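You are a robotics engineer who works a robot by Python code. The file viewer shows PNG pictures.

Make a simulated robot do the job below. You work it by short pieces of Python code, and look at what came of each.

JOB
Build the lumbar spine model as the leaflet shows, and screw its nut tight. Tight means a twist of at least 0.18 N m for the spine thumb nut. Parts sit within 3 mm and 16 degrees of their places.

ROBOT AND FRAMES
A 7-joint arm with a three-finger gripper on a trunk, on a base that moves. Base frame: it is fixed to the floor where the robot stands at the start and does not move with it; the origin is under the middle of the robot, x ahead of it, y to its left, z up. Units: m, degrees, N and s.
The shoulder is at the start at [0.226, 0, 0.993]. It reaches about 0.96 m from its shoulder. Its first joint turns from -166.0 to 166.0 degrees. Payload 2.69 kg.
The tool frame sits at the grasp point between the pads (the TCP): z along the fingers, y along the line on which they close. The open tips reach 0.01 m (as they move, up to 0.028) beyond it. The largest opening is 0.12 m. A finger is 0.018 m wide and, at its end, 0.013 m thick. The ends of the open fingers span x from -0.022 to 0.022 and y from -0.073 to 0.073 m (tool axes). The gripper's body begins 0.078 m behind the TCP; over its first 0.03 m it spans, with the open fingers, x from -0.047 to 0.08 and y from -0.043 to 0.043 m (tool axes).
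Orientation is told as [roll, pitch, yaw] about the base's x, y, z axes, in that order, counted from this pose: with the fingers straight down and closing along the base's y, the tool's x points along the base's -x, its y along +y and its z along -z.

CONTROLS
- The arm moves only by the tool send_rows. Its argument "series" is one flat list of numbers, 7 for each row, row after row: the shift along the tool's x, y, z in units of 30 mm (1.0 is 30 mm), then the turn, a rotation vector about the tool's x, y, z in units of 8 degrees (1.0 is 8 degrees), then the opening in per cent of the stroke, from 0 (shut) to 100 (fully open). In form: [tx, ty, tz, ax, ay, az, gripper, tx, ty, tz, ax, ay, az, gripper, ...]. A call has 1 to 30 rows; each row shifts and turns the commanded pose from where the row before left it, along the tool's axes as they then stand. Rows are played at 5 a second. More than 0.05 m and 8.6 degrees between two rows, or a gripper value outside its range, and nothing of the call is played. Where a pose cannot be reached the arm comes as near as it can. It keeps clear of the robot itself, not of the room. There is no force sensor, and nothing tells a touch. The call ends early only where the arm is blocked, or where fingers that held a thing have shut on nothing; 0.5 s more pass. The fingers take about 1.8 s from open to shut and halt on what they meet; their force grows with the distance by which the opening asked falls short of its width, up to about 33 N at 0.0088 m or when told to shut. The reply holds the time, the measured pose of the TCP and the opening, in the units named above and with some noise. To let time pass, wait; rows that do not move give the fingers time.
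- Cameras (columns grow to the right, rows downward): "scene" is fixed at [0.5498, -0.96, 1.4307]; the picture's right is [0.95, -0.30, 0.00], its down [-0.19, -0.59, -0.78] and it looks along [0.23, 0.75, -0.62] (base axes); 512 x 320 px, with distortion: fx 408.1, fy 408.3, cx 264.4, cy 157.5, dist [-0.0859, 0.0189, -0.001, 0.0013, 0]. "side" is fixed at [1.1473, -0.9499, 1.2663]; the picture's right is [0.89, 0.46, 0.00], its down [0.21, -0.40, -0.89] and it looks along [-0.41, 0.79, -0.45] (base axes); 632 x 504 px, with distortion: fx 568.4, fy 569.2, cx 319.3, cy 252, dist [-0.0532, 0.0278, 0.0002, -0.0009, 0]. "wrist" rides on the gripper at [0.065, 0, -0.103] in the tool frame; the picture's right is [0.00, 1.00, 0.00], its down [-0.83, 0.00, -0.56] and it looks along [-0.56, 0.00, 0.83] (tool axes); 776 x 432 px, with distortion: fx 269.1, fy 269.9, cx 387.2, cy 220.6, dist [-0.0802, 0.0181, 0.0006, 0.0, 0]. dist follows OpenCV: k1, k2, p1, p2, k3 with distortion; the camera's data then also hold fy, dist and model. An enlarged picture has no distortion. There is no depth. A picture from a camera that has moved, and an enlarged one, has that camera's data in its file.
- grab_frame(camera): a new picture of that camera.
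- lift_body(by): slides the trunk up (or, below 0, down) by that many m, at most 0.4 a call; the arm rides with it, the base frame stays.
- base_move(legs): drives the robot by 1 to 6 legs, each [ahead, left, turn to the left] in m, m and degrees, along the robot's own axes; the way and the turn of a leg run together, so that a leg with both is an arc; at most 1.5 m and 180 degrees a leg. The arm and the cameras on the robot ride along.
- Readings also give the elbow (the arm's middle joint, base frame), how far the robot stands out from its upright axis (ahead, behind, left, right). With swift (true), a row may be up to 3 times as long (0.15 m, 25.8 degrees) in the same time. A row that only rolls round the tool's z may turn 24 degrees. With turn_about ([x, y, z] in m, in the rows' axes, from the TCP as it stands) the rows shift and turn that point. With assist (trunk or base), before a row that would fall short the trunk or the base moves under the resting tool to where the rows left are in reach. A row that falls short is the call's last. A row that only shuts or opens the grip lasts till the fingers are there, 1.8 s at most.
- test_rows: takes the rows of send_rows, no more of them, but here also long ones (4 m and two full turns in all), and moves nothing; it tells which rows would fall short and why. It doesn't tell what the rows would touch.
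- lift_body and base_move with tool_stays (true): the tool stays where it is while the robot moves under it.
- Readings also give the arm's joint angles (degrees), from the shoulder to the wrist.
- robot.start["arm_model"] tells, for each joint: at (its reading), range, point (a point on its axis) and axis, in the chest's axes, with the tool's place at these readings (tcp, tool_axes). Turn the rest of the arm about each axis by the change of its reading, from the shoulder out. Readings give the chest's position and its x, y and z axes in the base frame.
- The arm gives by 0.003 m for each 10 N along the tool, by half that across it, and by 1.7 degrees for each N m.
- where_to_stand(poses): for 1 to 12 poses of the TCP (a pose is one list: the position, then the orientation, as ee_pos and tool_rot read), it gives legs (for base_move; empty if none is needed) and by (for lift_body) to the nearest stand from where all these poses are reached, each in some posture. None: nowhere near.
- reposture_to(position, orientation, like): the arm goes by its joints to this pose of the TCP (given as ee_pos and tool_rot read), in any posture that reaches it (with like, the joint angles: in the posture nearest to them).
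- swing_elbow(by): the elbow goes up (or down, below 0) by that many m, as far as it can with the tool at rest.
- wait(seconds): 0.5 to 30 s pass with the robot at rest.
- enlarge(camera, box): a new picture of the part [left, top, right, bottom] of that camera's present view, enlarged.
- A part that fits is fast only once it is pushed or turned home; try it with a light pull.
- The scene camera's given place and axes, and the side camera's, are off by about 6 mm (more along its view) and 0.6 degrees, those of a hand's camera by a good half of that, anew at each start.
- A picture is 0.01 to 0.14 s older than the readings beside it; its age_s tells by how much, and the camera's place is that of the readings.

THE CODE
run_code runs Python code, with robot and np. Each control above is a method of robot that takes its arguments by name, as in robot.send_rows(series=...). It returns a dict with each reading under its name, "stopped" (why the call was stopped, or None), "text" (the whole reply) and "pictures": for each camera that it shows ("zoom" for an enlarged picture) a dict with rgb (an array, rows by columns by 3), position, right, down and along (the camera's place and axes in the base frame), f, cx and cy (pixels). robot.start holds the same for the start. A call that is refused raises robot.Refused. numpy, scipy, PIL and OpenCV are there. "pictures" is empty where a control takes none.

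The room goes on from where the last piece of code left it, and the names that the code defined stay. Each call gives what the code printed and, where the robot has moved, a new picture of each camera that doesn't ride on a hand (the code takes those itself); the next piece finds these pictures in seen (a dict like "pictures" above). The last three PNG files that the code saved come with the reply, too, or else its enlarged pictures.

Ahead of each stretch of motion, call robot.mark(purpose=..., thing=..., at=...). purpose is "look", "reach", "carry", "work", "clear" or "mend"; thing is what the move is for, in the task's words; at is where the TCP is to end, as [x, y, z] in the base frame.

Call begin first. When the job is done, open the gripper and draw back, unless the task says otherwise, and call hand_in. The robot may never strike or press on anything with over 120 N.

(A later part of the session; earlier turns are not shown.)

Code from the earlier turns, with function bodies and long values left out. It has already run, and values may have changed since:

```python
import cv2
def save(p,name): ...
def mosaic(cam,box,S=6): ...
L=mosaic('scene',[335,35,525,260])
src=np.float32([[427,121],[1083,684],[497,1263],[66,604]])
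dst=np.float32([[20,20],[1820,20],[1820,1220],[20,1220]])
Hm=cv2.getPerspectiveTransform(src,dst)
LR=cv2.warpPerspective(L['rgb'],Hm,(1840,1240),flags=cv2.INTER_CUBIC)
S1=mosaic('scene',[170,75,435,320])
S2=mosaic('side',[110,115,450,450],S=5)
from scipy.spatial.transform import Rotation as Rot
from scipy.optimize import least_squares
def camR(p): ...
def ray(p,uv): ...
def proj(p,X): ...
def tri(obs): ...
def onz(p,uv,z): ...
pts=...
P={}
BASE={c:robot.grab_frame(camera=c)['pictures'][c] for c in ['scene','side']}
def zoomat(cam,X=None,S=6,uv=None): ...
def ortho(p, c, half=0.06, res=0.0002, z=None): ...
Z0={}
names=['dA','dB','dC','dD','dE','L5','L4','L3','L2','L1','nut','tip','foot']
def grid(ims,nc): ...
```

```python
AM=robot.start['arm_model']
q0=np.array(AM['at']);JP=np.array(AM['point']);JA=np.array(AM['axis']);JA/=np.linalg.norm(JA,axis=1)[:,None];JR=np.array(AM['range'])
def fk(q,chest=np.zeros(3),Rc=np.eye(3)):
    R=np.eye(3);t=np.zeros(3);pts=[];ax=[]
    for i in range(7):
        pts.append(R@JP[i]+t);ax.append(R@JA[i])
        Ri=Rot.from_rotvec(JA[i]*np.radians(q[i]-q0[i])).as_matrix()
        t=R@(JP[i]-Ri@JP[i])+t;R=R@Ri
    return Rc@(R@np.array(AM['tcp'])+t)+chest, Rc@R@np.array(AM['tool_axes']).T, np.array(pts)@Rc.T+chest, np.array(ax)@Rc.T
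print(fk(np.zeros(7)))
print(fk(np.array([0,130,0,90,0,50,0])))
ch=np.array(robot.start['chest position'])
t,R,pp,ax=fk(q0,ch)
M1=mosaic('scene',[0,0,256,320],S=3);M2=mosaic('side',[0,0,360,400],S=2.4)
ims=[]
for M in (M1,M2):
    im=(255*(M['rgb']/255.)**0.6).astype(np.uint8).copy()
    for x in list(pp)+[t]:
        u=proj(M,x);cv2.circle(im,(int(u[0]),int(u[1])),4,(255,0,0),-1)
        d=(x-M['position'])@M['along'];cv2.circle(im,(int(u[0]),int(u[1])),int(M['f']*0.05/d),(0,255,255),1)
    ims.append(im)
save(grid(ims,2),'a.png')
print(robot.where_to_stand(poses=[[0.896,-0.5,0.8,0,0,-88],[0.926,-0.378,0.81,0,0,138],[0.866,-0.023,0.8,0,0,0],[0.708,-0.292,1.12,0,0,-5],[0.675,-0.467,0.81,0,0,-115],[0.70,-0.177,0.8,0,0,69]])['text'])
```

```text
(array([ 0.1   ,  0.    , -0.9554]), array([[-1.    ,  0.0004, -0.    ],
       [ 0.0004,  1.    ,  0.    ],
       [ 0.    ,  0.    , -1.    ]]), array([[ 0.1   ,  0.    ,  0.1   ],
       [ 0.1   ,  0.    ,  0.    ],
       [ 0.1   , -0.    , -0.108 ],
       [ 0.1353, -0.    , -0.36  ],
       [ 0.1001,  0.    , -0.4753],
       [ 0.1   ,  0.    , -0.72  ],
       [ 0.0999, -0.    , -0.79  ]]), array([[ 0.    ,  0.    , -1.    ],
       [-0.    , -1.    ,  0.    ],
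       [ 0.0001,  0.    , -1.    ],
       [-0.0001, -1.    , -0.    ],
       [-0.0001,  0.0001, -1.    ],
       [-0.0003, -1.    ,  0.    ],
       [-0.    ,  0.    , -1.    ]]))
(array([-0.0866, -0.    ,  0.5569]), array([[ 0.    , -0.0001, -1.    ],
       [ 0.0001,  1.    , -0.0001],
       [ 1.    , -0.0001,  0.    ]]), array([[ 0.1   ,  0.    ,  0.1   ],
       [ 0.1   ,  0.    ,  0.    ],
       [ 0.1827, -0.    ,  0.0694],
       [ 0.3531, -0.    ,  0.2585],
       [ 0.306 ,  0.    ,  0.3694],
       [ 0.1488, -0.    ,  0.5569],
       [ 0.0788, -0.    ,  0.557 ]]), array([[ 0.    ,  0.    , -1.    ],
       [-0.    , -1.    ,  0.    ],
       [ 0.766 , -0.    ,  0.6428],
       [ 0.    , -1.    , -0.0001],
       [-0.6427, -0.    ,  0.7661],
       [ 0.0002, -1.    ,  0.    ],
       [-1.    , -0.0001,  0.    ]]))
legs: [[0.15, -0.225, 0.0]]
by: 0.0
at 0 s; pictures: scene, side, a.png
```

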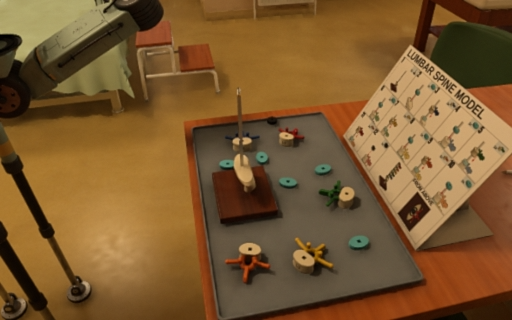

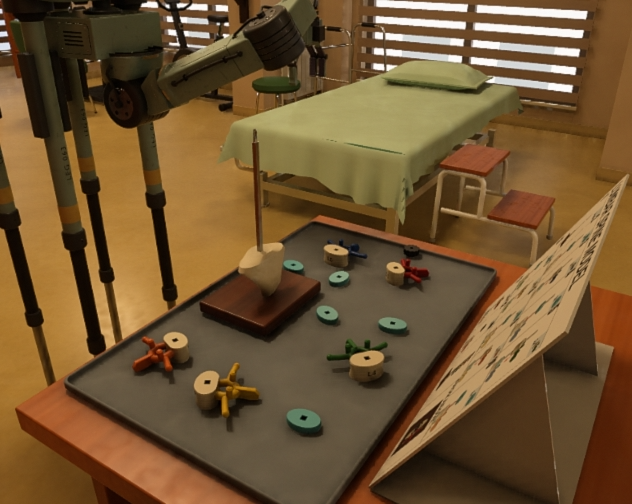

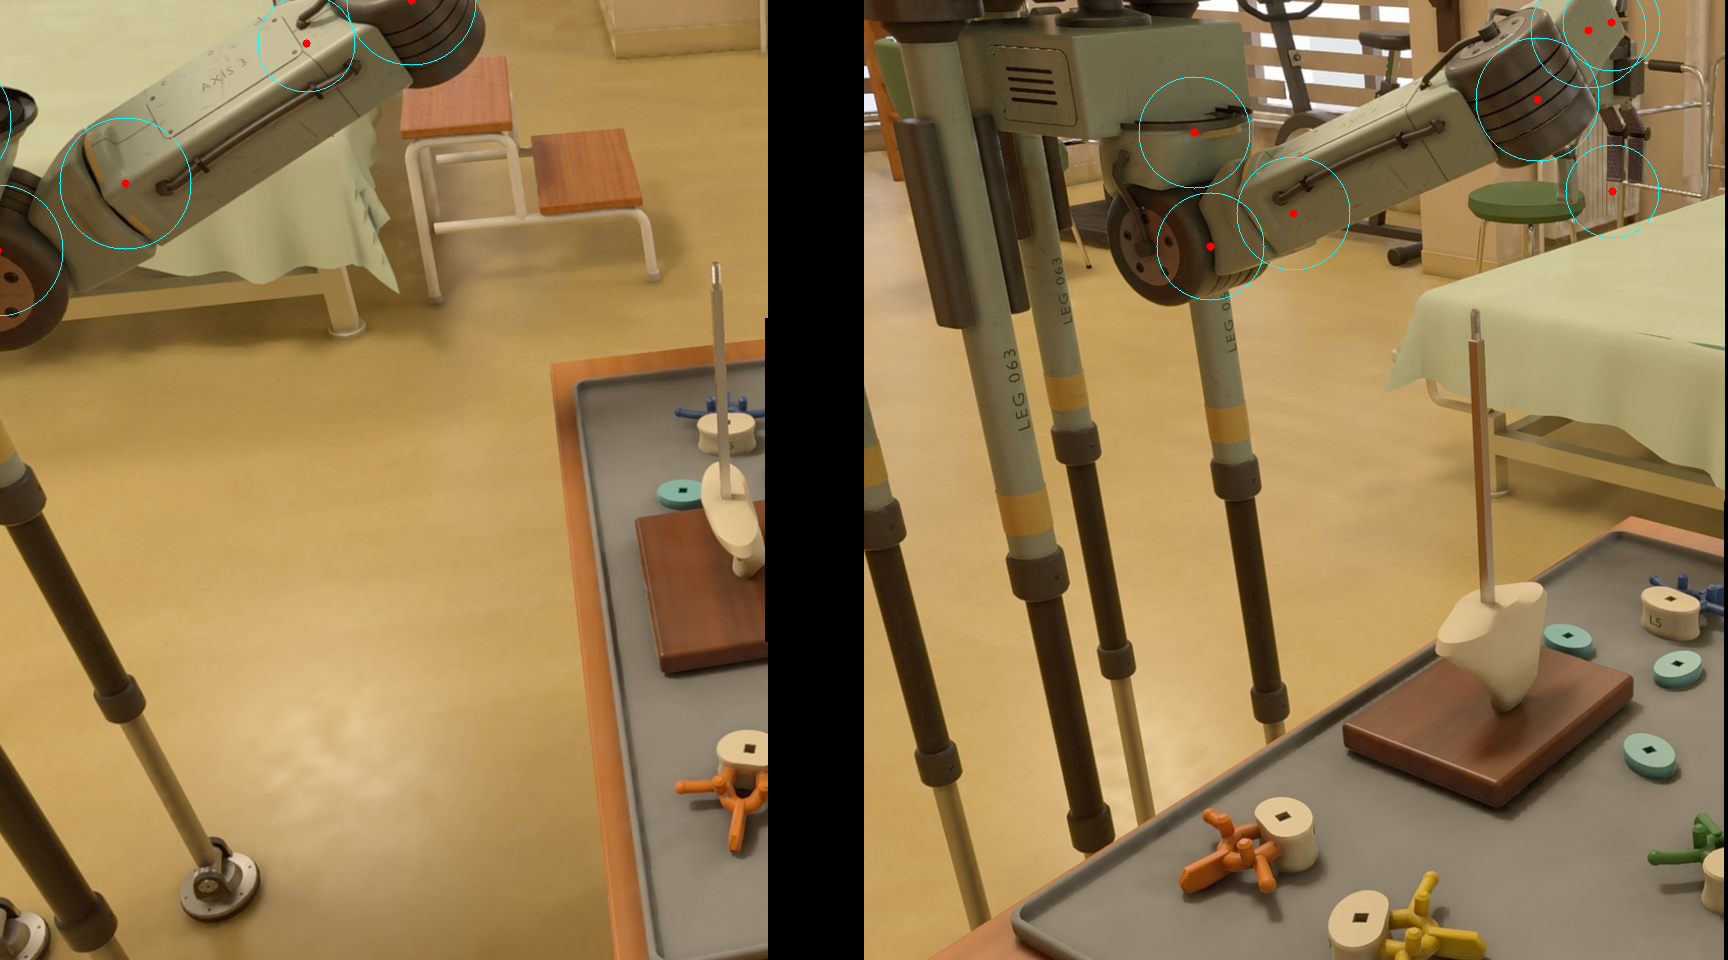

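```python
def Rtool(rpy):
    return Rot.from_euler('xyz',rpy,degrees=True).as_matrix()@np.diag([-1.,1,-1])
def ik(pos,yaw,chest,qi,q2=None,Rc=np.eye(3)):
    Rt=Rtool([0,0,yaw])
    def f(q):
        t,R,_,_=fk(q,chest,Rc)
        return np.r_[(t-pos)*10,Rot.from_matrix(Rt.T@R).as_rotvec(),0 if q2 is None else (q[1]-q2)*0.0005]
    s=least_squares(f,np.clip(qi,JR[:,0]+.01,JR[:,1]-.01),bounds=(JR[:,0]-[0,0,0,0,0,0,400],JR[:,1]+[0,0,0,0,0,0,400]))
    return s.x,np.linalg.norm(s.fun[:6])
def segd(a,b,c,d,n=25):
    A=a+np.linspace(0,1,n)[:,None]*(b-a);C=c+np.linspace(0,1,n)[:,None]*(d-c)
    return np.min(np.linalg.norm(A[:,None]-C[None],axis=2))
def elbow(S,W,dz,side):
    Lk=0.3617
    for d in np.arange(dz,-0.1,-0.01):
        ze=S[2]+d; a=np.sqrt(Lk**2-d**2); b=np.sqrt(Lk**2-(ze-W[2])**2)
        v=(W-S)[:2];D=np.linalg.norm(v);v/=D
        x=(a*a-b*b+D*D)/(2*D);h2=a*a-x*x
        if h2>(0.6*d)**2: 
            e=S[:2]+v*x+side*np.array([-v[1],v[0]])*np.sqrt(h2);return np.r_[e,ze]
    return None
ks=names[:11]
print('      ',ks)
for side in (-1,1):
  for sx in (0.33,0.38,0.43):
    for sy in (0.1,0,-0.1,-0.2,-0.3,-0.4,-0.5):
        S=np.array([sx,sy,1.036]);o=[]
        for k in ks:
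            W=P[k]+[0,0,0.235+0.012];e=elbow(S,W,0.19,side)
            o.append(-1 if e is None else int(1000*segd(W,e,P['tip'],P['foot'])))
        print(side,sx,sy,o,min(o))
print(robot.test_rows(series=[0,-1,0,0,0,0,100]))
```

```text
['dA', 'dB', 'dC', 'dD', 'dE', 'L5', 'L4', 'L3', 'L2', 'L1', 'nut']
-1 0.33 0.1 [115, 120, 49, 105, -1, 165, -1, -1, 150, 181, 243] -1
-1 0.33 0 [109, 96, 42, 76, -1, 142, 30, 146, 168, 152, 206] -1
-1 0.33 -0.1 [94, 74, 39, 74, 113, 116, 78, 189, 177, 125, 179] 39
-1 0.33 -0.2 [75, 58, 54, 82, 175, 96, 119, 218, 177, 111, 166] 54
-1 0.33 -0.3 [60, 53, 69, 98, 217, 86, 153, 231, 177, 106, 142] 53
-1 0.33 -0.4 [51, 54, 81, 112, 249, 83, 178, 232, 177, 92, 106] 51
-1 0.33 -0.5 [49, 54, 86, 120, 265, 86, 192, 232, 177, 67, 67] 49
-1 0.38 0.1 [115, 115, 54, 107, -1, 162, -1, -1, 147, 171, 222] -1
-1 0.38 0 [108, 90, 39, 93, 38, 136, 59, 152, 168, 136, 183] 38
-1 0.38 -0.1 [90, 67, 43, 92, 134, 107, 102, 192, 177, 113, 158] 43
-1 0.38 -0.2 [68, 54, 62, 101, 190, 87, 139, 222, 177, 105, 148] 54
-1 0.38 -0.3 [50, 56, 79, 119, 231, 81, 171, 232, 177, 108, 146] 50
-1 0.38 -0.4 [43, 62, 90, 133, 261, 81, 194, 232, 177, 110, 119] 43
-1 0.38 -0.5 [42, 63, 96, 143, 276, 81, 208, 232, 177, 94, 67] 42
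-1 0.43 0.1 [115, 112, 53, 110, -1, 160, 58, 93, 146, 160, 206] -1
-1 0.43 0 [108, 86, 38, 98, 77, 131, 86, 155, 168, 125, 166] 38
-1 0.43 -0.1 [87, 61, 47, 94, 150, 99, 120, 196, 177, 107, 147] 47
-1 0.43 -0.2 [60, 54, 68, 114, 203, 82, 155, 223, 177, 109, 145] 54
-1 0.43 -0.3 [43, 64, 86, 138, 246, 83, 187, 232, 177, 120, 147] 43
-1 0.43 -0.4 [40, 73, 98, 155, 271, 87, 209, 232, 177, 125, 137] 40
-1 0.43 -0.5 [41, 75, 104, 162, 280, 86, 221, 232, 177, 119, 94] 41
1 0.33 0.1 [115, 141, 97, 163, -1, 182, -1, -1, 89, 234, 312] -1
1 0.33 0 [115, 141, 94, 161, -1, 182, 77, 73, 97, 232, 312] -1
1 0.33 -0.1 [115, 141, 94, 150, 41, 182, 94, 100, 92, 228, 307] 41
1 0.33 -0.2 [115, 141, 87, 136, 89, 182, 98, 110, 92, 216, 287] 87
1 0.33 -0.3 [115, 139, 75, 115, 118, 182, 95, 112, 101, 192, 254] 75
1 0.33 -0.4 [115, 127, 58, 89, 135, 178, 92, 121, 120, 159, 205] 58
1 0.33 -0.5 [115, 103, 41, 61, 165, 157, 106, 142, 145, 113, 122] 41
1 0.38 0.1 [115, 141, 102, 179, -1, 182, -1, -1, 86, 234, 312] -1
1 0.38 0 [115, 141, 104, 175, 4, 182, 119, 76, 89, 234, 312] 4
1 0.38 -0.1 [115, 141, 102, 167, 81, 182, 126, 106, 82, 233, 312] 81
1 0.38 -0.2 [115, 141, 95, 156, 112, 182, 125, 104, 82, 225, 299] 82
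1 0.38 -0.3 [115, 141, 83, 135, 128, 182, 116, 105, 88, 205, 265] 83
1 0.38 -0.4 [115, 130, 65, 109, 130, 179, 106, 110, 108, 171, 219] 65
1 0.38 -0.5 [115, 110, 45, 81, 142, 162, 110, 129, 139, 129, 150] 45
1 0.43 0.1 [115, 141, 108, 192, -1, 182, 134, 32, 76, 234, 312] -1
1 0.43 0 [115, 141, 110, 189, 71, 182, 145, 85, 81, 234, 312] 71
1 0.43 -0.1 [115, 141, 108, 186, 114, 182, 150, 107, 78, 234, 312] 78
1 0.43 -0.2 [115, 141, 102, 174, 135, 182, 147, 110, 78, 229, 305] 78
1 0.43 -0.3 [115, 141, 90, 152, 134, 182, 133, 107, 80, 213, 277] 80
1 0.43 -0.4 [115, 133, 71, 123, 128, 180, 115, 105, 96, 183, 230] 71
1 0.43 -0.5 [115, 113, 49, 96, 131, 164, 105, 119, 134, 141, 169] 49
{'stopped': None, 'text': 'every row is in reach', 'every row is in reach': '', 'pictures': {}}
at 0 s; pictures: scene, side
```

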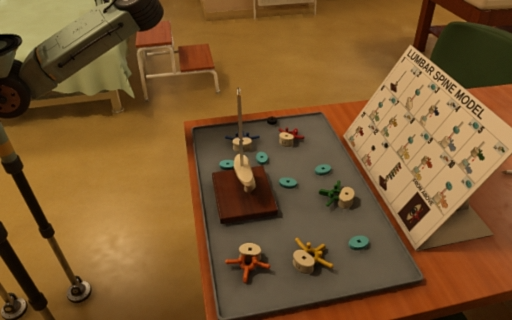

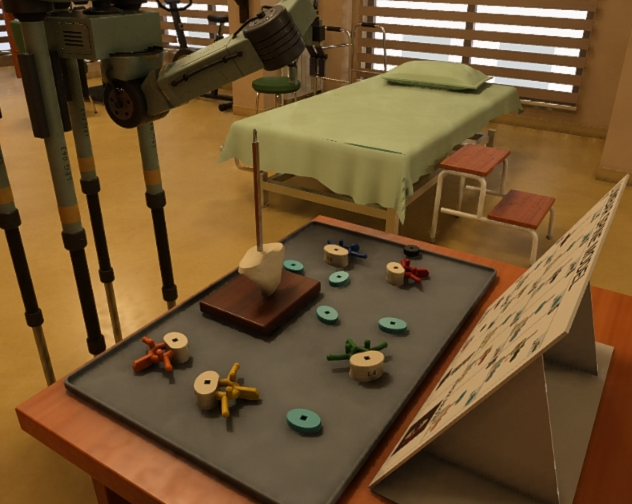

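```python
import time
t0=time.time()
rs=[robot.grab_frame(camera='wrist') for i in range(8)]
print(time.time()-t0, [k for k in rs[0]], rs[0]['text'])
for r in rs:
    p=r['pictures']['wrist'];print(p['position'],p['right'],p['along'])
p=robot.enlarge(camera='wrist',box=[60,230,190,302])['pictures']['zoom'];print({k:v for k,v in p.items() if k!='rgb'})
p=robot.enlarge(camera='scene',box=[60,230,145,283])['pictures']['zoom'];print({k:v for k,v in p.items() if k!='rgb'})
W0=mosaic('wrist',[-30,215,250,432],S=4);save(W0,'a.png')
```

```text
8.628947257995605 ['stopped', 'text', 'taken', 'pictures'] taken
[0.3857 0.3682 1.1062] [-0.0054  1.      0.0007] [ 0.557   0.0036 -0.8305]
[0.3857 0.3682 1.1062] [-0.0054  1.      0.0007] [ 0.557   0.0036 -0.8305]
[0.3857 0.3682 1.1062] [-0.0054  1.      0.0007] [ 0.557   0.0036 -0.8305]
[0.3857 0.3682 1.1062] [-0.0054  1.      0.0007] [ 0.557   0.0036 -0.8305]
[0.3857 0.3682 1.1062] [-0.0054  1.      0.0007] [ 0.557   0.0036 -0.8305]
[0.3857 0.3682 1.1062] [-0.0054  1.      0.0007] [ 0.557   0.0036 -0.8305]
[0.3857 0.3682 1.1062] [-0.0054  1.      0.0007] [ 0.557   0.0036 -0.8305]
[0.3857 0.3682 1.1062] [-0.0054  1.      0.0007] [ 0.557   0.0036 -0.8305]
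{'position': array([0.3857, 0.3682, 1.1062]), 'right': array([-0.0054,  1.    ,  0.0007]), 'down': array([0.8305, 0.0041, 0.557 ]), 'along': array([ 0.557 ,  0.0036, -0.8305]), 'f': 1368.6, 'cx': 1821.7, 'cy': -31.8, 'age_s': 0.036}
{'position': array([ 0.5498, -0.96  ,  1.4307]), 'right': array([ 0.9544, -0.2985,  0.    ]), 'down': array([-0.1852, -0.5923, -0.7841]), 'along': array([ 0.2341,  0.7484, -0.6206]), 'f': 2312.6, 'cx': 1196.7, 'cy': -415.1, 'age_s': 0.084}
at 0 s; pictures: a.png
```

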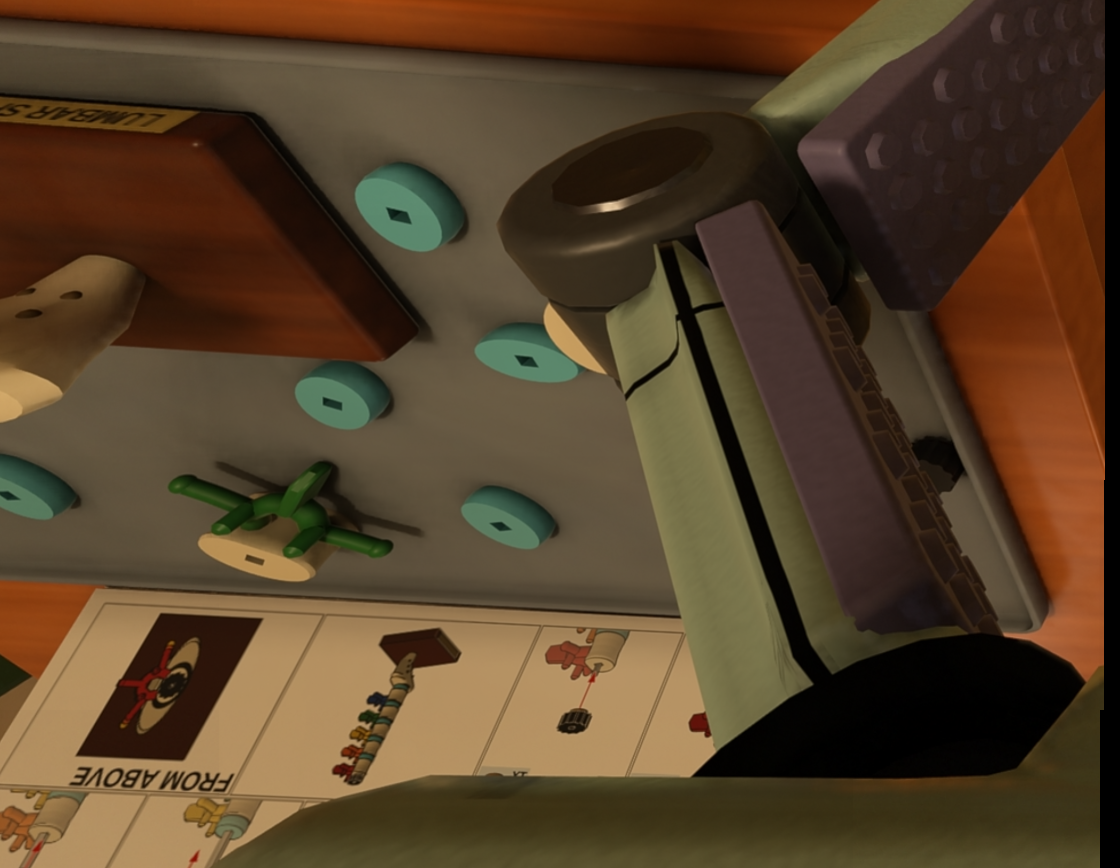

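```python
from scipy.ndimage import map_coordinates,gaussian_filter,gaussian_filter1d
def rot2(a):
    a=np.radians(a);return np.array([[np.cos(a),-np.sin(a)],[np.sin(a),np.cos(a)]])
def onplane(p,uv,z):
    uv=np.atleast_2d(uv)
    d=np.c_[(uv[:,0]-p['cx'])/p['f'],(uv[:,1]-p['cy'])/p['f'],np.ones(len(uv))]@camR(p)
    return p['position']+d*((z-p['position'][2])/d[:,2])[:,None]
def gray(p): return p['rgb'].astype(float).mean(2)
def find_hole(p,X,search=0.012):
    res=0.0001;half=search+0.008
    o=ortho(p,X,half,res).astype(np.float32).mean(2)
    best=None
    n=121;g=(np.arange(n)-60)*res;gx,gy=np.meshgrid(g,-g)
    for a in range(-45,45,5):
        q=np.stack([gx,gy],-1)@rot2(a);T=(np.abs(q).max(-1)>0.0038).astype(np.float32)
        m=cv2.matchTemplate(o,T,cv2.TM_CCOEFF_NORMED);_,mx,_,loc=cv2.minMaxLoc(m)
        if best is None or mx>best[0]: best=(mx,a,loc)
    mx,a,loc=best;N=o.shape[0]
    return np.array([X[0]+(loc[0]+60-N/2)*res,X[1]-(loc[1]+60-N/2)*res,X[2]]),a,mx
def edge_pts(p,G,xy,nrm,z,rng,sign=1,sm=None):
    s=np.linspace(-rng,rng,61)
    Q=xy[:,None,:]+s[None,:,None]*nrm[:,None,:]
    uv=proj(p,np.concatenate([Q,np.full(Q.shape[:2]+(1,),z)],-1))
    I=map_coordinates(G,[uv[...,1],uv[...,0]],order=1,mode='nearest')
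    step=np.linalg.norm(uv[:,1]-uv[:,0],axis=1).mean()
    D=gaussian_filter1d(I,max(1,0.9/step),axis=1,order=1,mode='nearest')
    D=np.abs(D) if sign==0 else sign*D
    i=D[:,1:-1].argmax(1)+1;r=np.arange(len(i))
    den=D[r,i-1]-2*D[r,i]+D[r,i+1];off=np.clip(0.5*(D[r,i-1]-D[r,i+1])/np.where(np.abs(den)<1e-9,-1e-9,den),-1,1)
    return xy+(s[i]+off*(s[1]-s[0]))[:,None]*nrm, D[r,i]
def fit_hole(p,X,search=0.012,a=None):
    mx=1
    if a is None: X,a,mx=find_hole(p,X,search)
    G=gray(p);par=np.array([X[0],X[1],a,0.0038,0.0038,0.]);z=X[2]
    N=np.array([[1,0],[0,1],[-1,0],[0,-1.]]);ts=np.linspace(-0.72,0.72,15)
    idx=np.repeat(np.arange(4),len(ts))
    for rng in (0.0012,0.0008,0.0008):
        loc=np.array([(n+t*np.array([-n[1],n[0]]))*par[3:5] for n in N for t in ts])
        E,w=edge_pts(p,G,par[:2]+loc@rot2(par[2]).T,N[idx]@rot2(par[2]).T,z,rng)
        def f(q):
            ang=np.radians(q[2]+90*idx+np.where(idx%2,q[5],-q[5]))
            return ((E[:,0]-q[0])*np.cos(ang)+(E[:,1]-q[1])*np.sin(ang)-q[3+idx%2])*1000
        s=least_squares(f,par,x_scale=[1e-3,1e-3,10,1e-3,1e-3,10],loss='soft_l1',f_scale=0.08);par=s.x
    C=np.r_[par[:2],z]
    return dict(X=C,uv=proj(p,C),yaw=par[2],size=2000*par[3:5],skew=par[5],rms=np.sqrt(np.mean(s.fun**2)),score=mx,E=proj(p,np.c_[E,np.full(len(E),z)]))
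def lite(p): return {k:(np.array(v,float) if k in('position','right','down','along') else v) for k,v in p.items() if k!='rgb'}
OBS=[]  # (camera, view id, picture data, point name, uv)
for k in names[:10]:
    for c in BASE:
        if (k,c)==('L5','scene'): continue
        h=fit_hole(Z0[k][c],P[k],0.005)
        print(k,c,h['X'],round(h['yaw'],1),h['size'],round(h['skew'],1),round(h['rms'],3),round(h['score'],2))
        OBS.append((c,0,lite(Z0[k][c]),k,h['uv']))
for k,uv in {'dA':(399,215),'dB':(526,361),'dC':(332,403),'dD':(501,526),'L4':(254,559)}.items():
    h=fit_hole(W0,onz(W0,uv,P[k][2]),0.003);print(k,h['X'],h['uv'],h['yaw'],h['size'],h['rms'])
    OBS.append(('wrist',0,lite(W0),k,h['uv']))
```

```text
dA scene [ 0.698  -0.1785  0.7866] -20.4 [7.337  7.1379] -0.4 0.027 0.95
dA side [ 0.6977 -0.1741  0.7866] -20.7 [7.5764 7.4287] 0.1 0.036 0.97
dB scene [ 0.7875 -0.1768  0.7854] -8.7 [7.2265 7.2288] -0.2 0.026 0.94
dB side [ 0.7877 -0.1733  0.7854] -8.9 [7.5647 7.4935] -0.1 0.036 0.97
dC scene [ 0.8194 -0.285   0.7847] -33.7 [7.4152 7.3779] -0.3 0.021 0.96
dC side [ 0.8196 -0.283   0.7847] -33.7 [7.5885 7.5046] -0.0 0.022 0.97
dD scene [ 0.9198 -0.2636  0.7832] 10.1 [7.3793 7.3317] -0.6 0.024 0.95
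dD side [ 0.9196 -0.262   0.7832] 9.3 [7.5694 7.474 ] -0.4 0.018 0.98
dE scene [ 0.8961 -0.4997  0.7831] 3.1 [7.4464 7.3941] -0.6 0.022 0.95
dE side [ 0.8959 -0.5003  0.7831] 3.0 [7.6255 7.5832] -0.4 0.008 0.98
L5 side [ 0.7525 -0.1117  0.802 ] -15.9 [7.5946 7.4655] -0.1 0.037 0.96
L4 scene [ 0.9255 -0.3784  0.7991] -42.9 [7.4383 7.4009] 0.0 0.023 0.96
L4 side [ 0.9259 -0.3782  0.7991] -42.7 [7.6567 7.5859] 0.1 0.015 0.97
L3 scene [ 0.7676 -0.5161  0.8004] 25.9 [7.4224 7.4539] -0.6 0.02 0.96
L3 side [ 0.7676 -0.5163  0.8004] 25.4 [7.6137 7.6559] -0.8 0.013 0.98
L2 scene [ 0.6747 -0.4668  0.8021] -25.4 [7.452 7.421] 0.1 0.022 0.97
L2 side [ 0.6747 -0.4661  0.8021] -25.3 [7.6271 7.5517] -0.0 0.018 0.98
L1 scene [ 0.872  -0.1276  0.8002] 41.9 [7.2987 7.3571] -0.5 0.034 0.94
L1 side [ 0.8723 -0.1239  0.8002] 40.8 [7.477  7.6506] -0.7 0.023 0.97
dA [ 0.6969 -0.1455  0.7866] [398.5824 215.4562] -20.568660822498742 [7.2678 7.3436] 0.03094559834146155
dB [ 0.7886 -0.1485  0.7854] [526.181  360.8985] -9.185160746168776 [7.3606 7.2962] 0.025704283946846276
dC [ 0.8205 -0.2588  0.7847] [332.0027 403.4179] -34.53884867874352 [7.3428 7.3931] 0.029945907702377254
dD [ 0.9242 -0.2431  0.7832] [500.2619 526.0302] 9.953339981733642 [7.4464 7.2171] 0.032979746633716944
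L4 [ 0.9286 -0.3577  0.7991] [254.2416 559.58  ] -42.99531112925116 [7.4387 7.5202] 0.042813757694572935
at 0 s; pictures: none, as the robot has not moved
```

```python
ST=dict(pos=np.array(robot.start['ee_pos']),yaw=0.0,grip=100.0,last=robot.start)
LOG=[]
def show(r):
    ST['last']=r;LOG.append((ST['pos'].copy(),ST['yaw'],{k:v for k,v in r.items() if k!='pictures'}))
    print('t',r.get('time_s'),'stopped',r['stopped'],'| cmd',ST['pos'],round(ST['yaw'],2),'| ee',r['ee_pos'],r['tool_rot'],'open',r['opening'],'\n   q',r['joint angles'],'elbow',r['elbow'],'chest',r['chest position'],'base',r['robot x, y, heading'])
def plan(wps,v=0.04,w=8.0,blend=0.04,nmin=2):
    # wps: list of (pos,yaw,grip); None keeps the value before
    K=[np.r_[ST['pos'],ST['yaw'],ST['grip']]]
    for p_,y_,g_ in wps:
        l=K[-1];K.append(np.r_[l[:3] if p_ is None else p_,l[3] if y_ is None else y_,l[4] if g_ is None else g_])
    K=np.array(K);D=[K[0]]
    for i in range(1,len(K)-1):
        la=np.linalg.norm(K[i,:3]-K[i-1,:3])+1e-9;lb=np.linalg.norm(K[i+1,:3]-K[i,:3])+1e-9
        A=K[i]+(K[i-1]-K[i])*min(0.5,blend/la);B=K[i]+(K[i+1]-K[i])*min(0.5,blend/lb)
        for t in np.linspace(0,1,12): D.append((1-t)**2*A+2*t*(1-t)*K[i]+t*t*B)
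    D.append(K[-1]);D=np.array(D);d=np.diff(D,axis=0)
    c=np.r_[0,np.cumsum(np.maximum.reduce([np.linalg.norm(d[:,:3],axis=1)/v,np.abs(d[:,3])/w,np.abs(d[:,4])/11])+1e-9)]
    n=max(nmin,int(np.ceil(c[-1]+1.4))) if c[-1]>0.3 else nmin
    wt=np.minimum(1,np.minimum(np.arange(n)+1,n-np.arange(n))/2.3)
    while wt.sum()<c[-1]:
        n+=1;wt=np.minimum(1,np.minimum(np.arange(n)+1,n-np.arange(n))/2.3)
    s=np.cumsum(wt)/wt.sum()*c[-1]
    return np.array([np.interp(s,c,D[:,j]) for j in range(5)]).T
def torows(T):
    rows=[];p=ST['pos'];y=ST['yaw']
    for t in T:
        R=Rtool([0,0,y]);rows.append([float(x) for x in np.r_[R.T@(t[:3]-p)/0.03,0,0,-(t[3]-y)/8,t[4]]]);p=t[:3];y=t[3]
    return rows
def play(T):
    for i in range(0,len(T),30):
        C=T[i:i+30];r=robot.send_rows(series=sum(torows(C),[]))
        ST.update(pos=C[-1,:3].copy(),yaw=float(C[-1,3]),grip=float(C[-1,4]));show(r)
        if r['stopped'] or 'short' in r['text']: print(r['text']);raise RuntimeError('stopped')
    return r
def go(wps,**kw): return play(plan(wps,**kw))
def test(wps,**kw):
    T=plan(wps,**kw);print(len(T),robot.test_rows(series=sum(torows(T[:30]),[]))['text'])
robot.mark(purpose='reach',thing='first disc',at=[0.82,-0.284,0.80])
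r=robot.lift_body(by=0.043);ST['pos']=ST['pos']+[0,0,0.043];show(r)
test([([0.645,0.10,1.07],-124,47)])
```

```text
t 1.2 stopped None | cmd [0.4497 0.3681 1.0456] 0.0 | ee [0.4498, 0.368, 1.0459] [0.0, 0.0, -0.1] open 0.1201 
   q [-1.0, 110.9, -68.0, 104.7, -63.4, 104.3, -66.7] elbow [0.5562, 0.0382, 1.1793] chest [0.1255, 0.0005, 1.0353] base [0.0004, 0.0009, -0.1]
17 every row is in reach
at 1 s; pictures: scene, side
```

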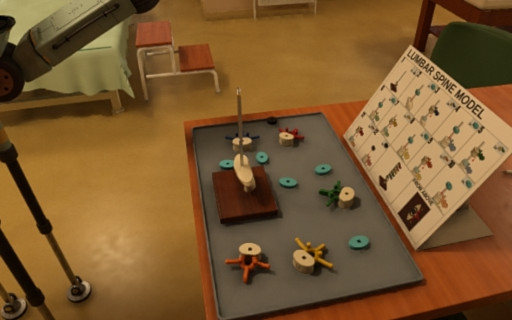

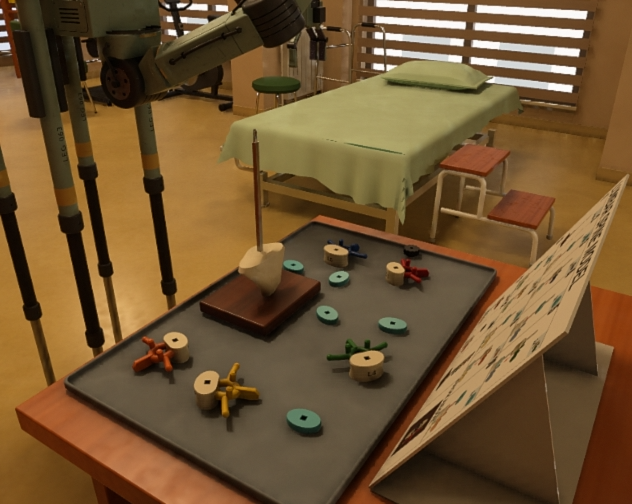

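```python
go([([0.645,0.10,1.07],-124,47)])
def wrist():
    return robot.grab_frame(camera='wrist')['pictures']['wrist']
w=wrist();save(w,'a.png')
def camintool(w,r):
    R=Rtool(r['tool_rot']);print(R.T@(w['position']-r['ee_pos']),R.T@w['right'],R.T@w['along'])
camintool(w,ST['last']);camintool(W0,robot.start)
```

```text
t 5.0 stopped None | cmd [0.645 0.1   1.07 ] -124.0 | ee [0.6439, 0.0992, 1.0712] [-0.2, 0.1, -123.8] open 0.0574 
   q [45.7, 116.5, -68.8, 102.2, -58.8, 102.6, 9.0] elbow [0.4718, -0.202, 1.2122] chest [0.126, 0.0002, 1.0367] base [0.0004, 0.0009, -0.1]
[ 0.0651 -0.001  -0.1016] [ 0.0038  1.     -0.0033] [-0.5562  0.0049  0.831 ]
[ 0.064   0.0001 -0.1036] [ 0.0054  1.     -0.0007] [-0.557   0.0036  0.8305]
at 5 s; pictures: scene, side, a.png
```

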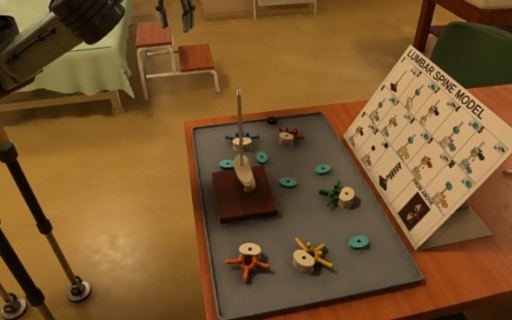

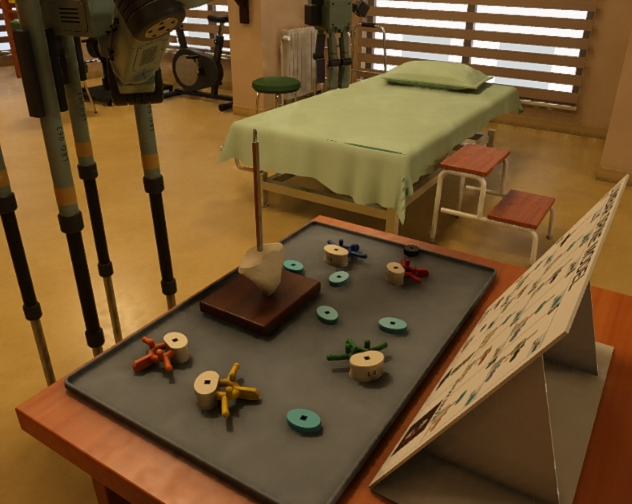

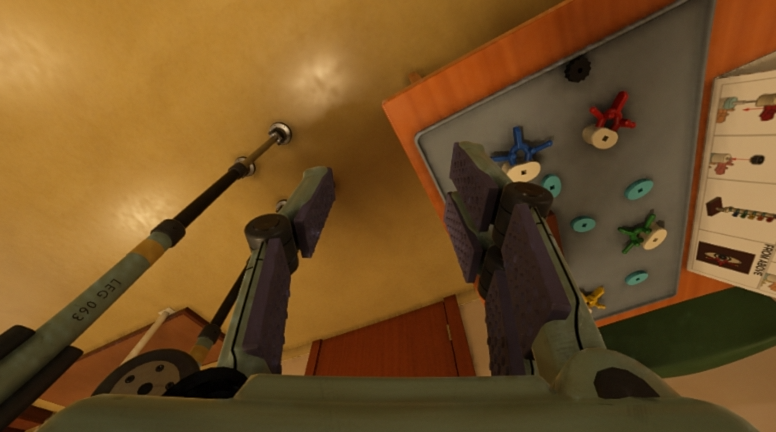

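```python
CAMT=np.array([0.065,0,-0.103])
RCT=np.array([[0,1,0],[-0.8305,0,-0.557],[-0.557,0,0.8305]]);RCT=Rot.from_matrix(RCT).as_matrix()
def orthoR(p): return Rot.from_matrix(camR(p)).as_matrix()
RCT=orthoR(W0)@Rtool([0,0,0])   # camera axes in the tool frame, as given
def toolpose(w):
    R=orthoR(w).T@RCT;return np.array(w['position'])-R@CAMT,R
def rpy(R): return Rot.from_matrix(R@np.diag([-1.,1,-1])).as_euler('xyz',degrees=True)
CAL={c:np.zeros(6) for c in ('scene','side','wrist')}
def corr(p,c,x=None):
    x=CAL[c] if x is None else x
    R=orthoR(p);R2=Rot.from_rotvec(x[3:]).as_matrix()@R
    q=dict(p);q['position']=np.array(p['position'])+R.T@x[:3];q['right'],q['down'],q['along']=R2;q['raw']=lite(p);return q
def zoomat(cam,X=None,S=6,uv=None,b=None):
    if b is None: b=BASE[cam] if cam in BASE else wrist()
    H,W=b['rgb'].shape[:2]
    u,v=proj(corr(b,cam),X) if uv is None else uv
    w,h=W/S,H/S
    l=int(round(min(max(0,u-w/2),W-w-0.5)));t=int(round(min(max(0,v-h/2),H-h-0.5)))
    return corr(robot.enlarge(camera=cam,box=[l,t,min(W,l+int(round(w))),min(H,t+int(round(h)))])['pictures']['zoom'],cam)
VID=[0]
def observe(ks,search=0.004,w=None,S=6):
    w=wrist() if w is None else w;VID[0]+=1;wc=corr(w,'wrist')
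    for k in ks:
        c=camR(wc)@(P[k]-wc['position'])
        if c[2]<0.03 or abs(c[0]/c[2])>1.5 or not -0.8<c[1]/c[2]<0.58: continue
        z=zoomat('wrist',P[k],b=w,S=S);h=fit_hole(z,P[k],search)
        ok=h['score']>0.85 and h['rms']<0.07 and abs(h['size']-7.5).max()<0.5
        print(k,'ok' if ok else 'no',(h['X']-P[k])[:2]*1000,round(h['yaw'],1),h['size'],round(h['rms'],3),round(h['score'],2))
        if ok: OBS.append(('wrist',VID[0],z['raw'],k,h['uv']))
def bundle(sv=(0.00015,0.0004),verbose=True):
    ks=sorted({o[3] for o in OBS});vs=sorted({o[1] for o in OBS if o[0]=='wrist'});cs=list(CAL)
    x0=np.r_[np.concatenate([CAL[c] for c in cs]),np.concatenate([P[k] for k in ks]),np.zeros(6*len(vs))]
    ci=np.array([cs.index(o[0]) for o in OBS]);ki=np.array([ks.index(o[3]) for o in OBS]);vi=np.array([vs.index(o[1]) if o[0]=='wrist' else len(vs) for o in OBS])
    Rr=np.array([orthoR(o[2]) for o in OBS]);Pp=np.array([o[2]['position'] for o in OBS])
    d=np.array([[(o[4][0]-o[2]['cx'])/o[2]['f'],(o[4][1]-o[2]['cy'])/o[2]['f'],1] for o in OBS]);d/=np.linalg.norm(d,axis=1)[:,None]
    sg=np.array([0.00025 if o[0]=='wrist' else 0.00012 for o in OBS])
    di=[i for i,k in enumerate(ks) if k in names[:5]]
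    def f(x):
        C=x[:18].reshape(3,6);X=x[18:18+3*len(ks)].reshape(-1,3);V=np.vstack([x[18+3*len(ks):].reshape(-1,6),np.zeros(6)])
        e=C[ci]+V[vi]
        c=Rot.from_rotvec(e[:,3:]).apply(np.einsum('nij,nj->ni',Rr,X[ki]-Pp)-e[:,:3]);c/=np.linalg.norm(c,axis=1)[:,None]
        return np.r_[((c-d)/sg[:,None]).ravel(),(C/np.array([[.006,.006,.012,.01,.01,.01]]*2+[[.0035,.0035,.006,.006,.006,.006]])).ravel(),(V[:-1]/np.repeat(sv,3)).ravel(),(X[di,2]-X[di,2].mean())/0.00003]
    s=least_squares(f,x0,x_scale=1e-3,loss='soft_l1',f_scale=2.0)
    sd=np.sqrt(np.diag(np.linalg.inv(s.jac.T@s.jac)))
    for i,c in enumerate(cs):
        CAL[c]=s.x[6*i:6*i+6];print(c,CAL[c][:3]*1000,np.degrees(CAL[c][3:]),'sd',sd[6*i:6*i+3]*1000,'rms',np.sqrt(np.mean(s.fun[:3*len(OBS)].reshape(-1,3)[ci==i]**2)*1.5).round(2))
    for i,k in enumerate(ks):
        P[k]=s.x[18+3*i:21+3*i]
        if verbose: print(k,P[k],sd[18+3*i:21+3*i]*1000)
    if verbose: print(s.x[18+3*len(ks):].reshape(-1,6)*1000)
    return s
t,R=toolpose(w);print(t,rpy(R),toolpose(W0)[0])
observe(['L5','L1','dC','dD','dE','L4','dB'],search=0.022,w=w)
s=bundle()
```

```text
[0.6433 0.0998 1.0697] [  -0.0539    0.1518 -123.8886] [0.4507 0.3682 1.0032]
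L5 ok [ 9.9235 20.949 ] -15.7 [7.5712 7.5611] 0.015 0.97
L1 ok [11.6862 16.9301] 41.3 [7.5625 7.6402] 0.019 0.97
dC ok [10.9969 14.6163] -33.4 [7.6247 7.6012] 0.012 0.96
dD ok [13.1852 11.7539] 9.8 [7.6529 7.6521] 0.02 0.97
dE ok [13.1585  4.7565] 3.1 [7.635  7.6504] 0.034 0.96
L4 ok [13.3013  8.8785] -42.5 [7.6905 7.6813] 0.032 0.95
dB ok [10.8009 18.0417] -8.6 [7.5734 7.5859] 0.015 0.95
scene [ 0.8582 -1.033  -1.3805] [-0.1778 -0.1287 -0.1451] sd [3.88   3.5647 6.6367] rms 0.23
side [ 3.4465 -1.3946  0.3513] [ 0.3321 -0.557   0.3039] sd [3.9678 3.688  7.2623] rms 0.2
wrist [-0.7302  1.1937  5.4661] [-0.3654  0.2708  0.0679] sd [1.2828 2.0852 3.1526] rms 0.29
L1 [ 0.8822 -0.1108  0.7921] [2.4147 2.1355 3.7909]
L2 [ 0.6799 -0.4554  0.792 ] [2.1059 3.531  3.7643]
L3 [ 0.7741 -0.5074  0.792 ] [2.4739 3.8771 3.7704]
L4 [ 0.9348 -0.3684  0.792 ] [2.901  3.3895 3.7628]
L5 [ 0.7606 -0.0967  0.7921] [1.8198 1.8501 3.7905]
dA [ 0.7049 -0.1596  0.776 ] [1.661  2.0895 3.7929]
dB [ 0.7962 -0.1598  0.776 ] [2.0468 2.1942 3.7943]
dC [ 0.8279 -0.2714  0.776 ] [2.3078 2.7644 3.7928]
dD [ 0.9295 -0.2514  0.776 ] [2.7548 2.8362 3.7937]
dE [ 0.9041 -0.4921  0.776 ] [2.9426 3.9501 3.7932]
[[ 0.0002 -0.0056  0.0095 -0.0181  0.0639 -0.1484]
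 [-0.0015  0.0077 -0.0063 -0.0069 -0.0442  0.1539]]
at 5 s; pictures: 141_zoom.png, 142_zoom.png, 143_zoom.png
```

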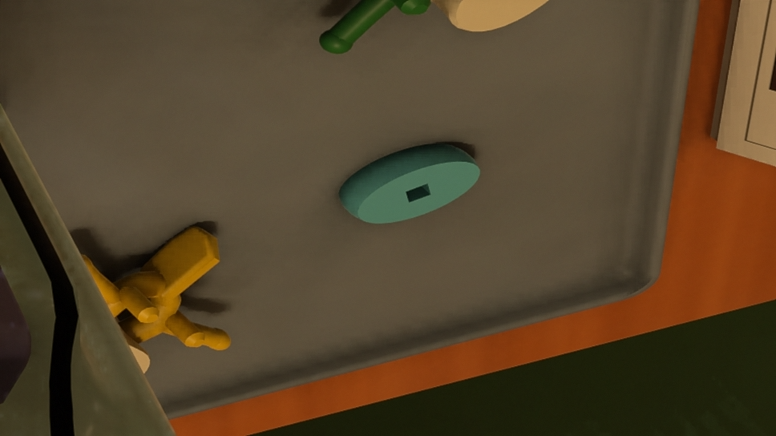

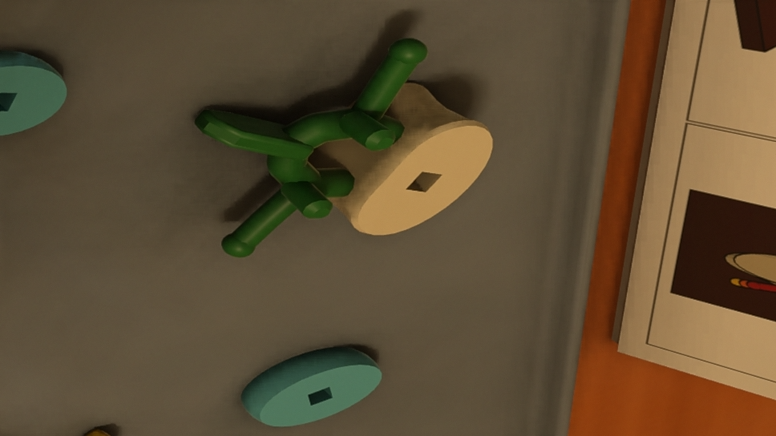

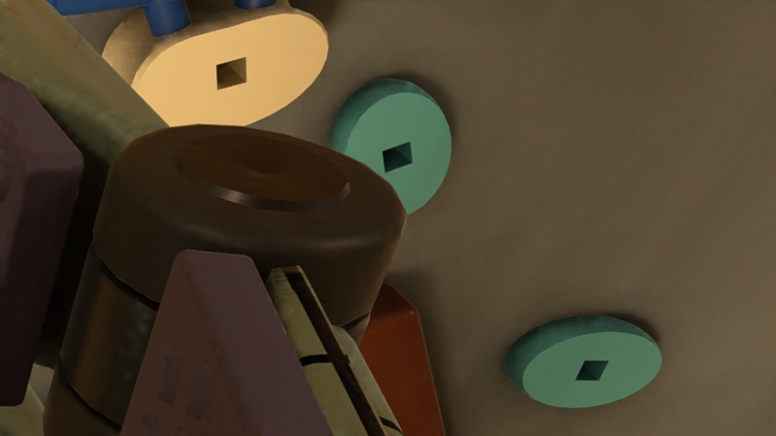

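```python
def rodfix():
    for k in ('tip','sq','foot','nut','b1','b2','b3','tab'):
        a,b=pts[k];X,res=tri([(corr(S1,'scene'),a),(corr(S2,'side'),b)]);P[k]=X;print(k,X,res*1000)
rodfix()
r=robot.base_move(legs=[[0.185,-0.37,0]]);show(r);print(r['text'])
w=wrist();t,R=toolpose(w);print(t,rpy(R));save(w,'a.png')
```

```text
tip [ 0.7134 -0.2805  1.0539] [0.0828 0.0828]
sq [ 0.7134 -0.2804  1.0359] [0.0625 0.0625]
foot [ 0.7132 -0.28    0.8609] [0.0059 0.0059]
nut [ 0.8763 -0.0051  0.7816] [0.1356 0.1356]
b1 [ 0.6431 -0.351   0.7859] [0.121 0.121]
b2 [ 0.7697 -0.3633  0.7871] [0.5752 0.5752]
b3 [ 0.784  -0.2085  0.7875] [0.7238 0.7238]
tab [0.629  0.0967 0.7595] [0.08 0.08]
t 8.5 stopped None | cmd [0.645 0.1   1.07 ] -124.0 | ee [0.8312, -0.2727, 1.0694] [0.0, 0.2, -123.9] open 0.0574 
   q [45.7, 116.5, -68.9, 102.2, -58.9, 102.6, 8.9] elbow [0.6571, -0.5757, 1.2072] chest [0.3116, -0.3712, 1.0369] base [0.1879, -0.3709, -0.2]
time_s: 8.5
ee_pos: [0.8312, -0.2727, 1.0694]
tool_rot: [0.0, 0.2, -123.9]
opening: 0.0574
joint angles: [45.7, 116.5, -68.9, 102.2, -58.9, 102.6, 8.9]
elbow: [0.6571, -0.5757, 1.2072]
trunk travel left (down, up): [-0.614, -0.001]
robot x, y, heading: [0.1879, -0.3709, -0.2]
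stands out: [0.702, 0.306, 0.306, 0.306]
chest position: [0.3116, -0.3712, 1.0369]
chest axes: [[1.0, -0.003, 0.0003], [0.003, 1.0, -0.0001], [-0.0003, 0.0001, 1.0]]
[ 0.8315 -0.2725  1.0719] [  -0.0107    0.2018 -124.0004]
at 8 s; pictures: scene, side, a.png
```

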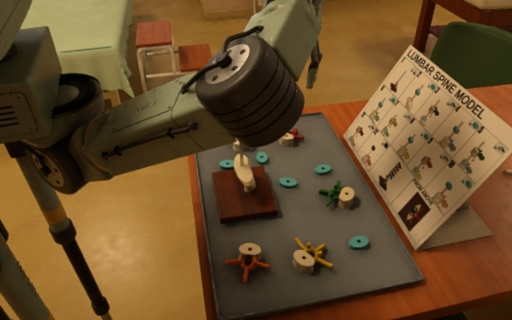

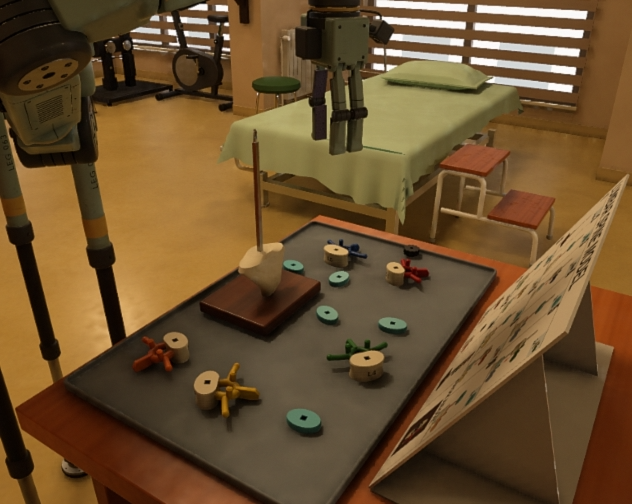

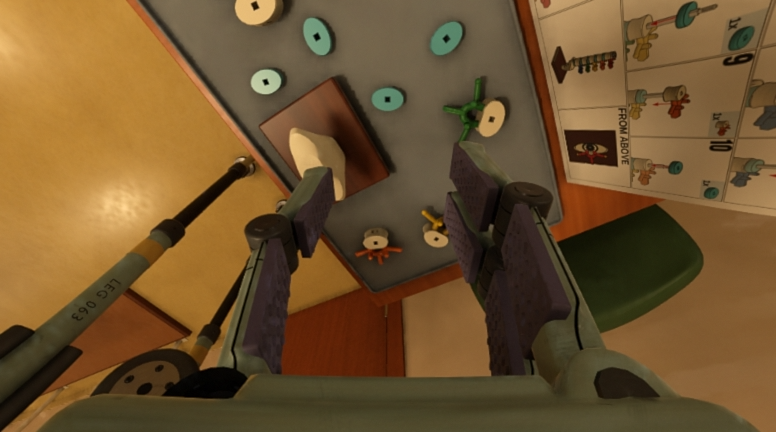

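```python
observe(names[:10],search=0.008,w=w)
s=bundle(sv=(0.0007,0.0015))
G1=mosaic('side',[270,0,410,170],S=6);G2=mosaic('scene',[190,0,340,160],S=6)
save(grid([(255*(g['rgb']/255.)**0.6).astype(np.uint8) for g in (G1,G2)],2),'a.png')
G3=mosaic('wrist',[240,120,560,330],S=5);save((255*(G3['rgb']/255.)**0.6).astype(np.uint8),'b.png')
```

```text
dA ok [2.0162 0.2253] -20.3 [7.5796 7.5849] 0.012 0.98
dB ok [ 2.286  -0.0702] -9.0 [7.6335 7.6541] 0.011 0.98
dC ok [ 2.1364 -0.2929] -33.8 [7.6027 7.6635] 0.009 0.97
dD ok [ 2.5581 -0.4635] 9.5 [7.6821 7.6635] 0.014 0.95
dE no [4.1887 0.6449] -36.1 [7.4897 8.7664] 0.274 0.54
L4 ok [ 2.4437 -0.9023] -42.7 [7.6748 7.7045] 0.013 0.94
L3 ok [ 1.7533 -0.942 ] 25.9 [7.6593 7.6584] 0.015 0.96
L2 ok [ 1.4901 -0.4951] -25.2 [7.6517 7.633 ] 0.02 0.96
scene [ 4.0546 -1.8006 -3.6062] [-0.1277 -0.0335 -0.0938] sd [2.4902 3.0398 3.5402] rms 0.3
side [ 6.7637 -0.5019 -2.29  ] [ 0.3175 -0.4288  0.3288] sd [2.7191 3.2931 3.6548] rms 0.22
wrist [-0.671   0.9842  5.5846] [-0.3492  0.2078  0.1916] sd [1.0765 2.1078 3.0638] rms 0.18
L1 [ 0.8837 -0.1107  0.7917] [1.3371 1.2762 3.5837]
L2 [ 0.6817 -0.4563  0.7916] [1.4413 1.6167 3.57  ]
L3 [ 0.7762 -0.5082  0.7917] [1.6242 1.8041 3.567 ]
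L4 [ 0.937  -0.3688  0.7917] [1.6695 1.6782 3.5751]
L5 [ 0.7618 -0.0968  0.7917] [1.1031 1.0793 3.5822]
dA [ 0.7061 -0.1599  0.7756] [1.0601 1.0836 3.5829]
dB [ 0.7976 -0.1599  0.7756] [1.2014 1.1797 3.583 ]
dC [ 0.8296 -0.2717  0.7756] [1.3639 1.3764 3.5828]
dD [ 0.9314 -0.2515  0.7756] [1.5362 1.4849 3.5831]
dE [ 0.9065 -0.4928  0.7756] [1.7817 1.8632 3.5827]
[[ 0.0274 -0.0579  0.0393  0.0505  0.5366 -0.7534]
 [ 0.1703  0.1322 -0.5089 -0.3944 -0.4927 -0.1378]
 [-0.226  -0.0348  0.545   0.0009  0.1753  1.145 ]]
at 8 s; pictures: a.png, b.png
```

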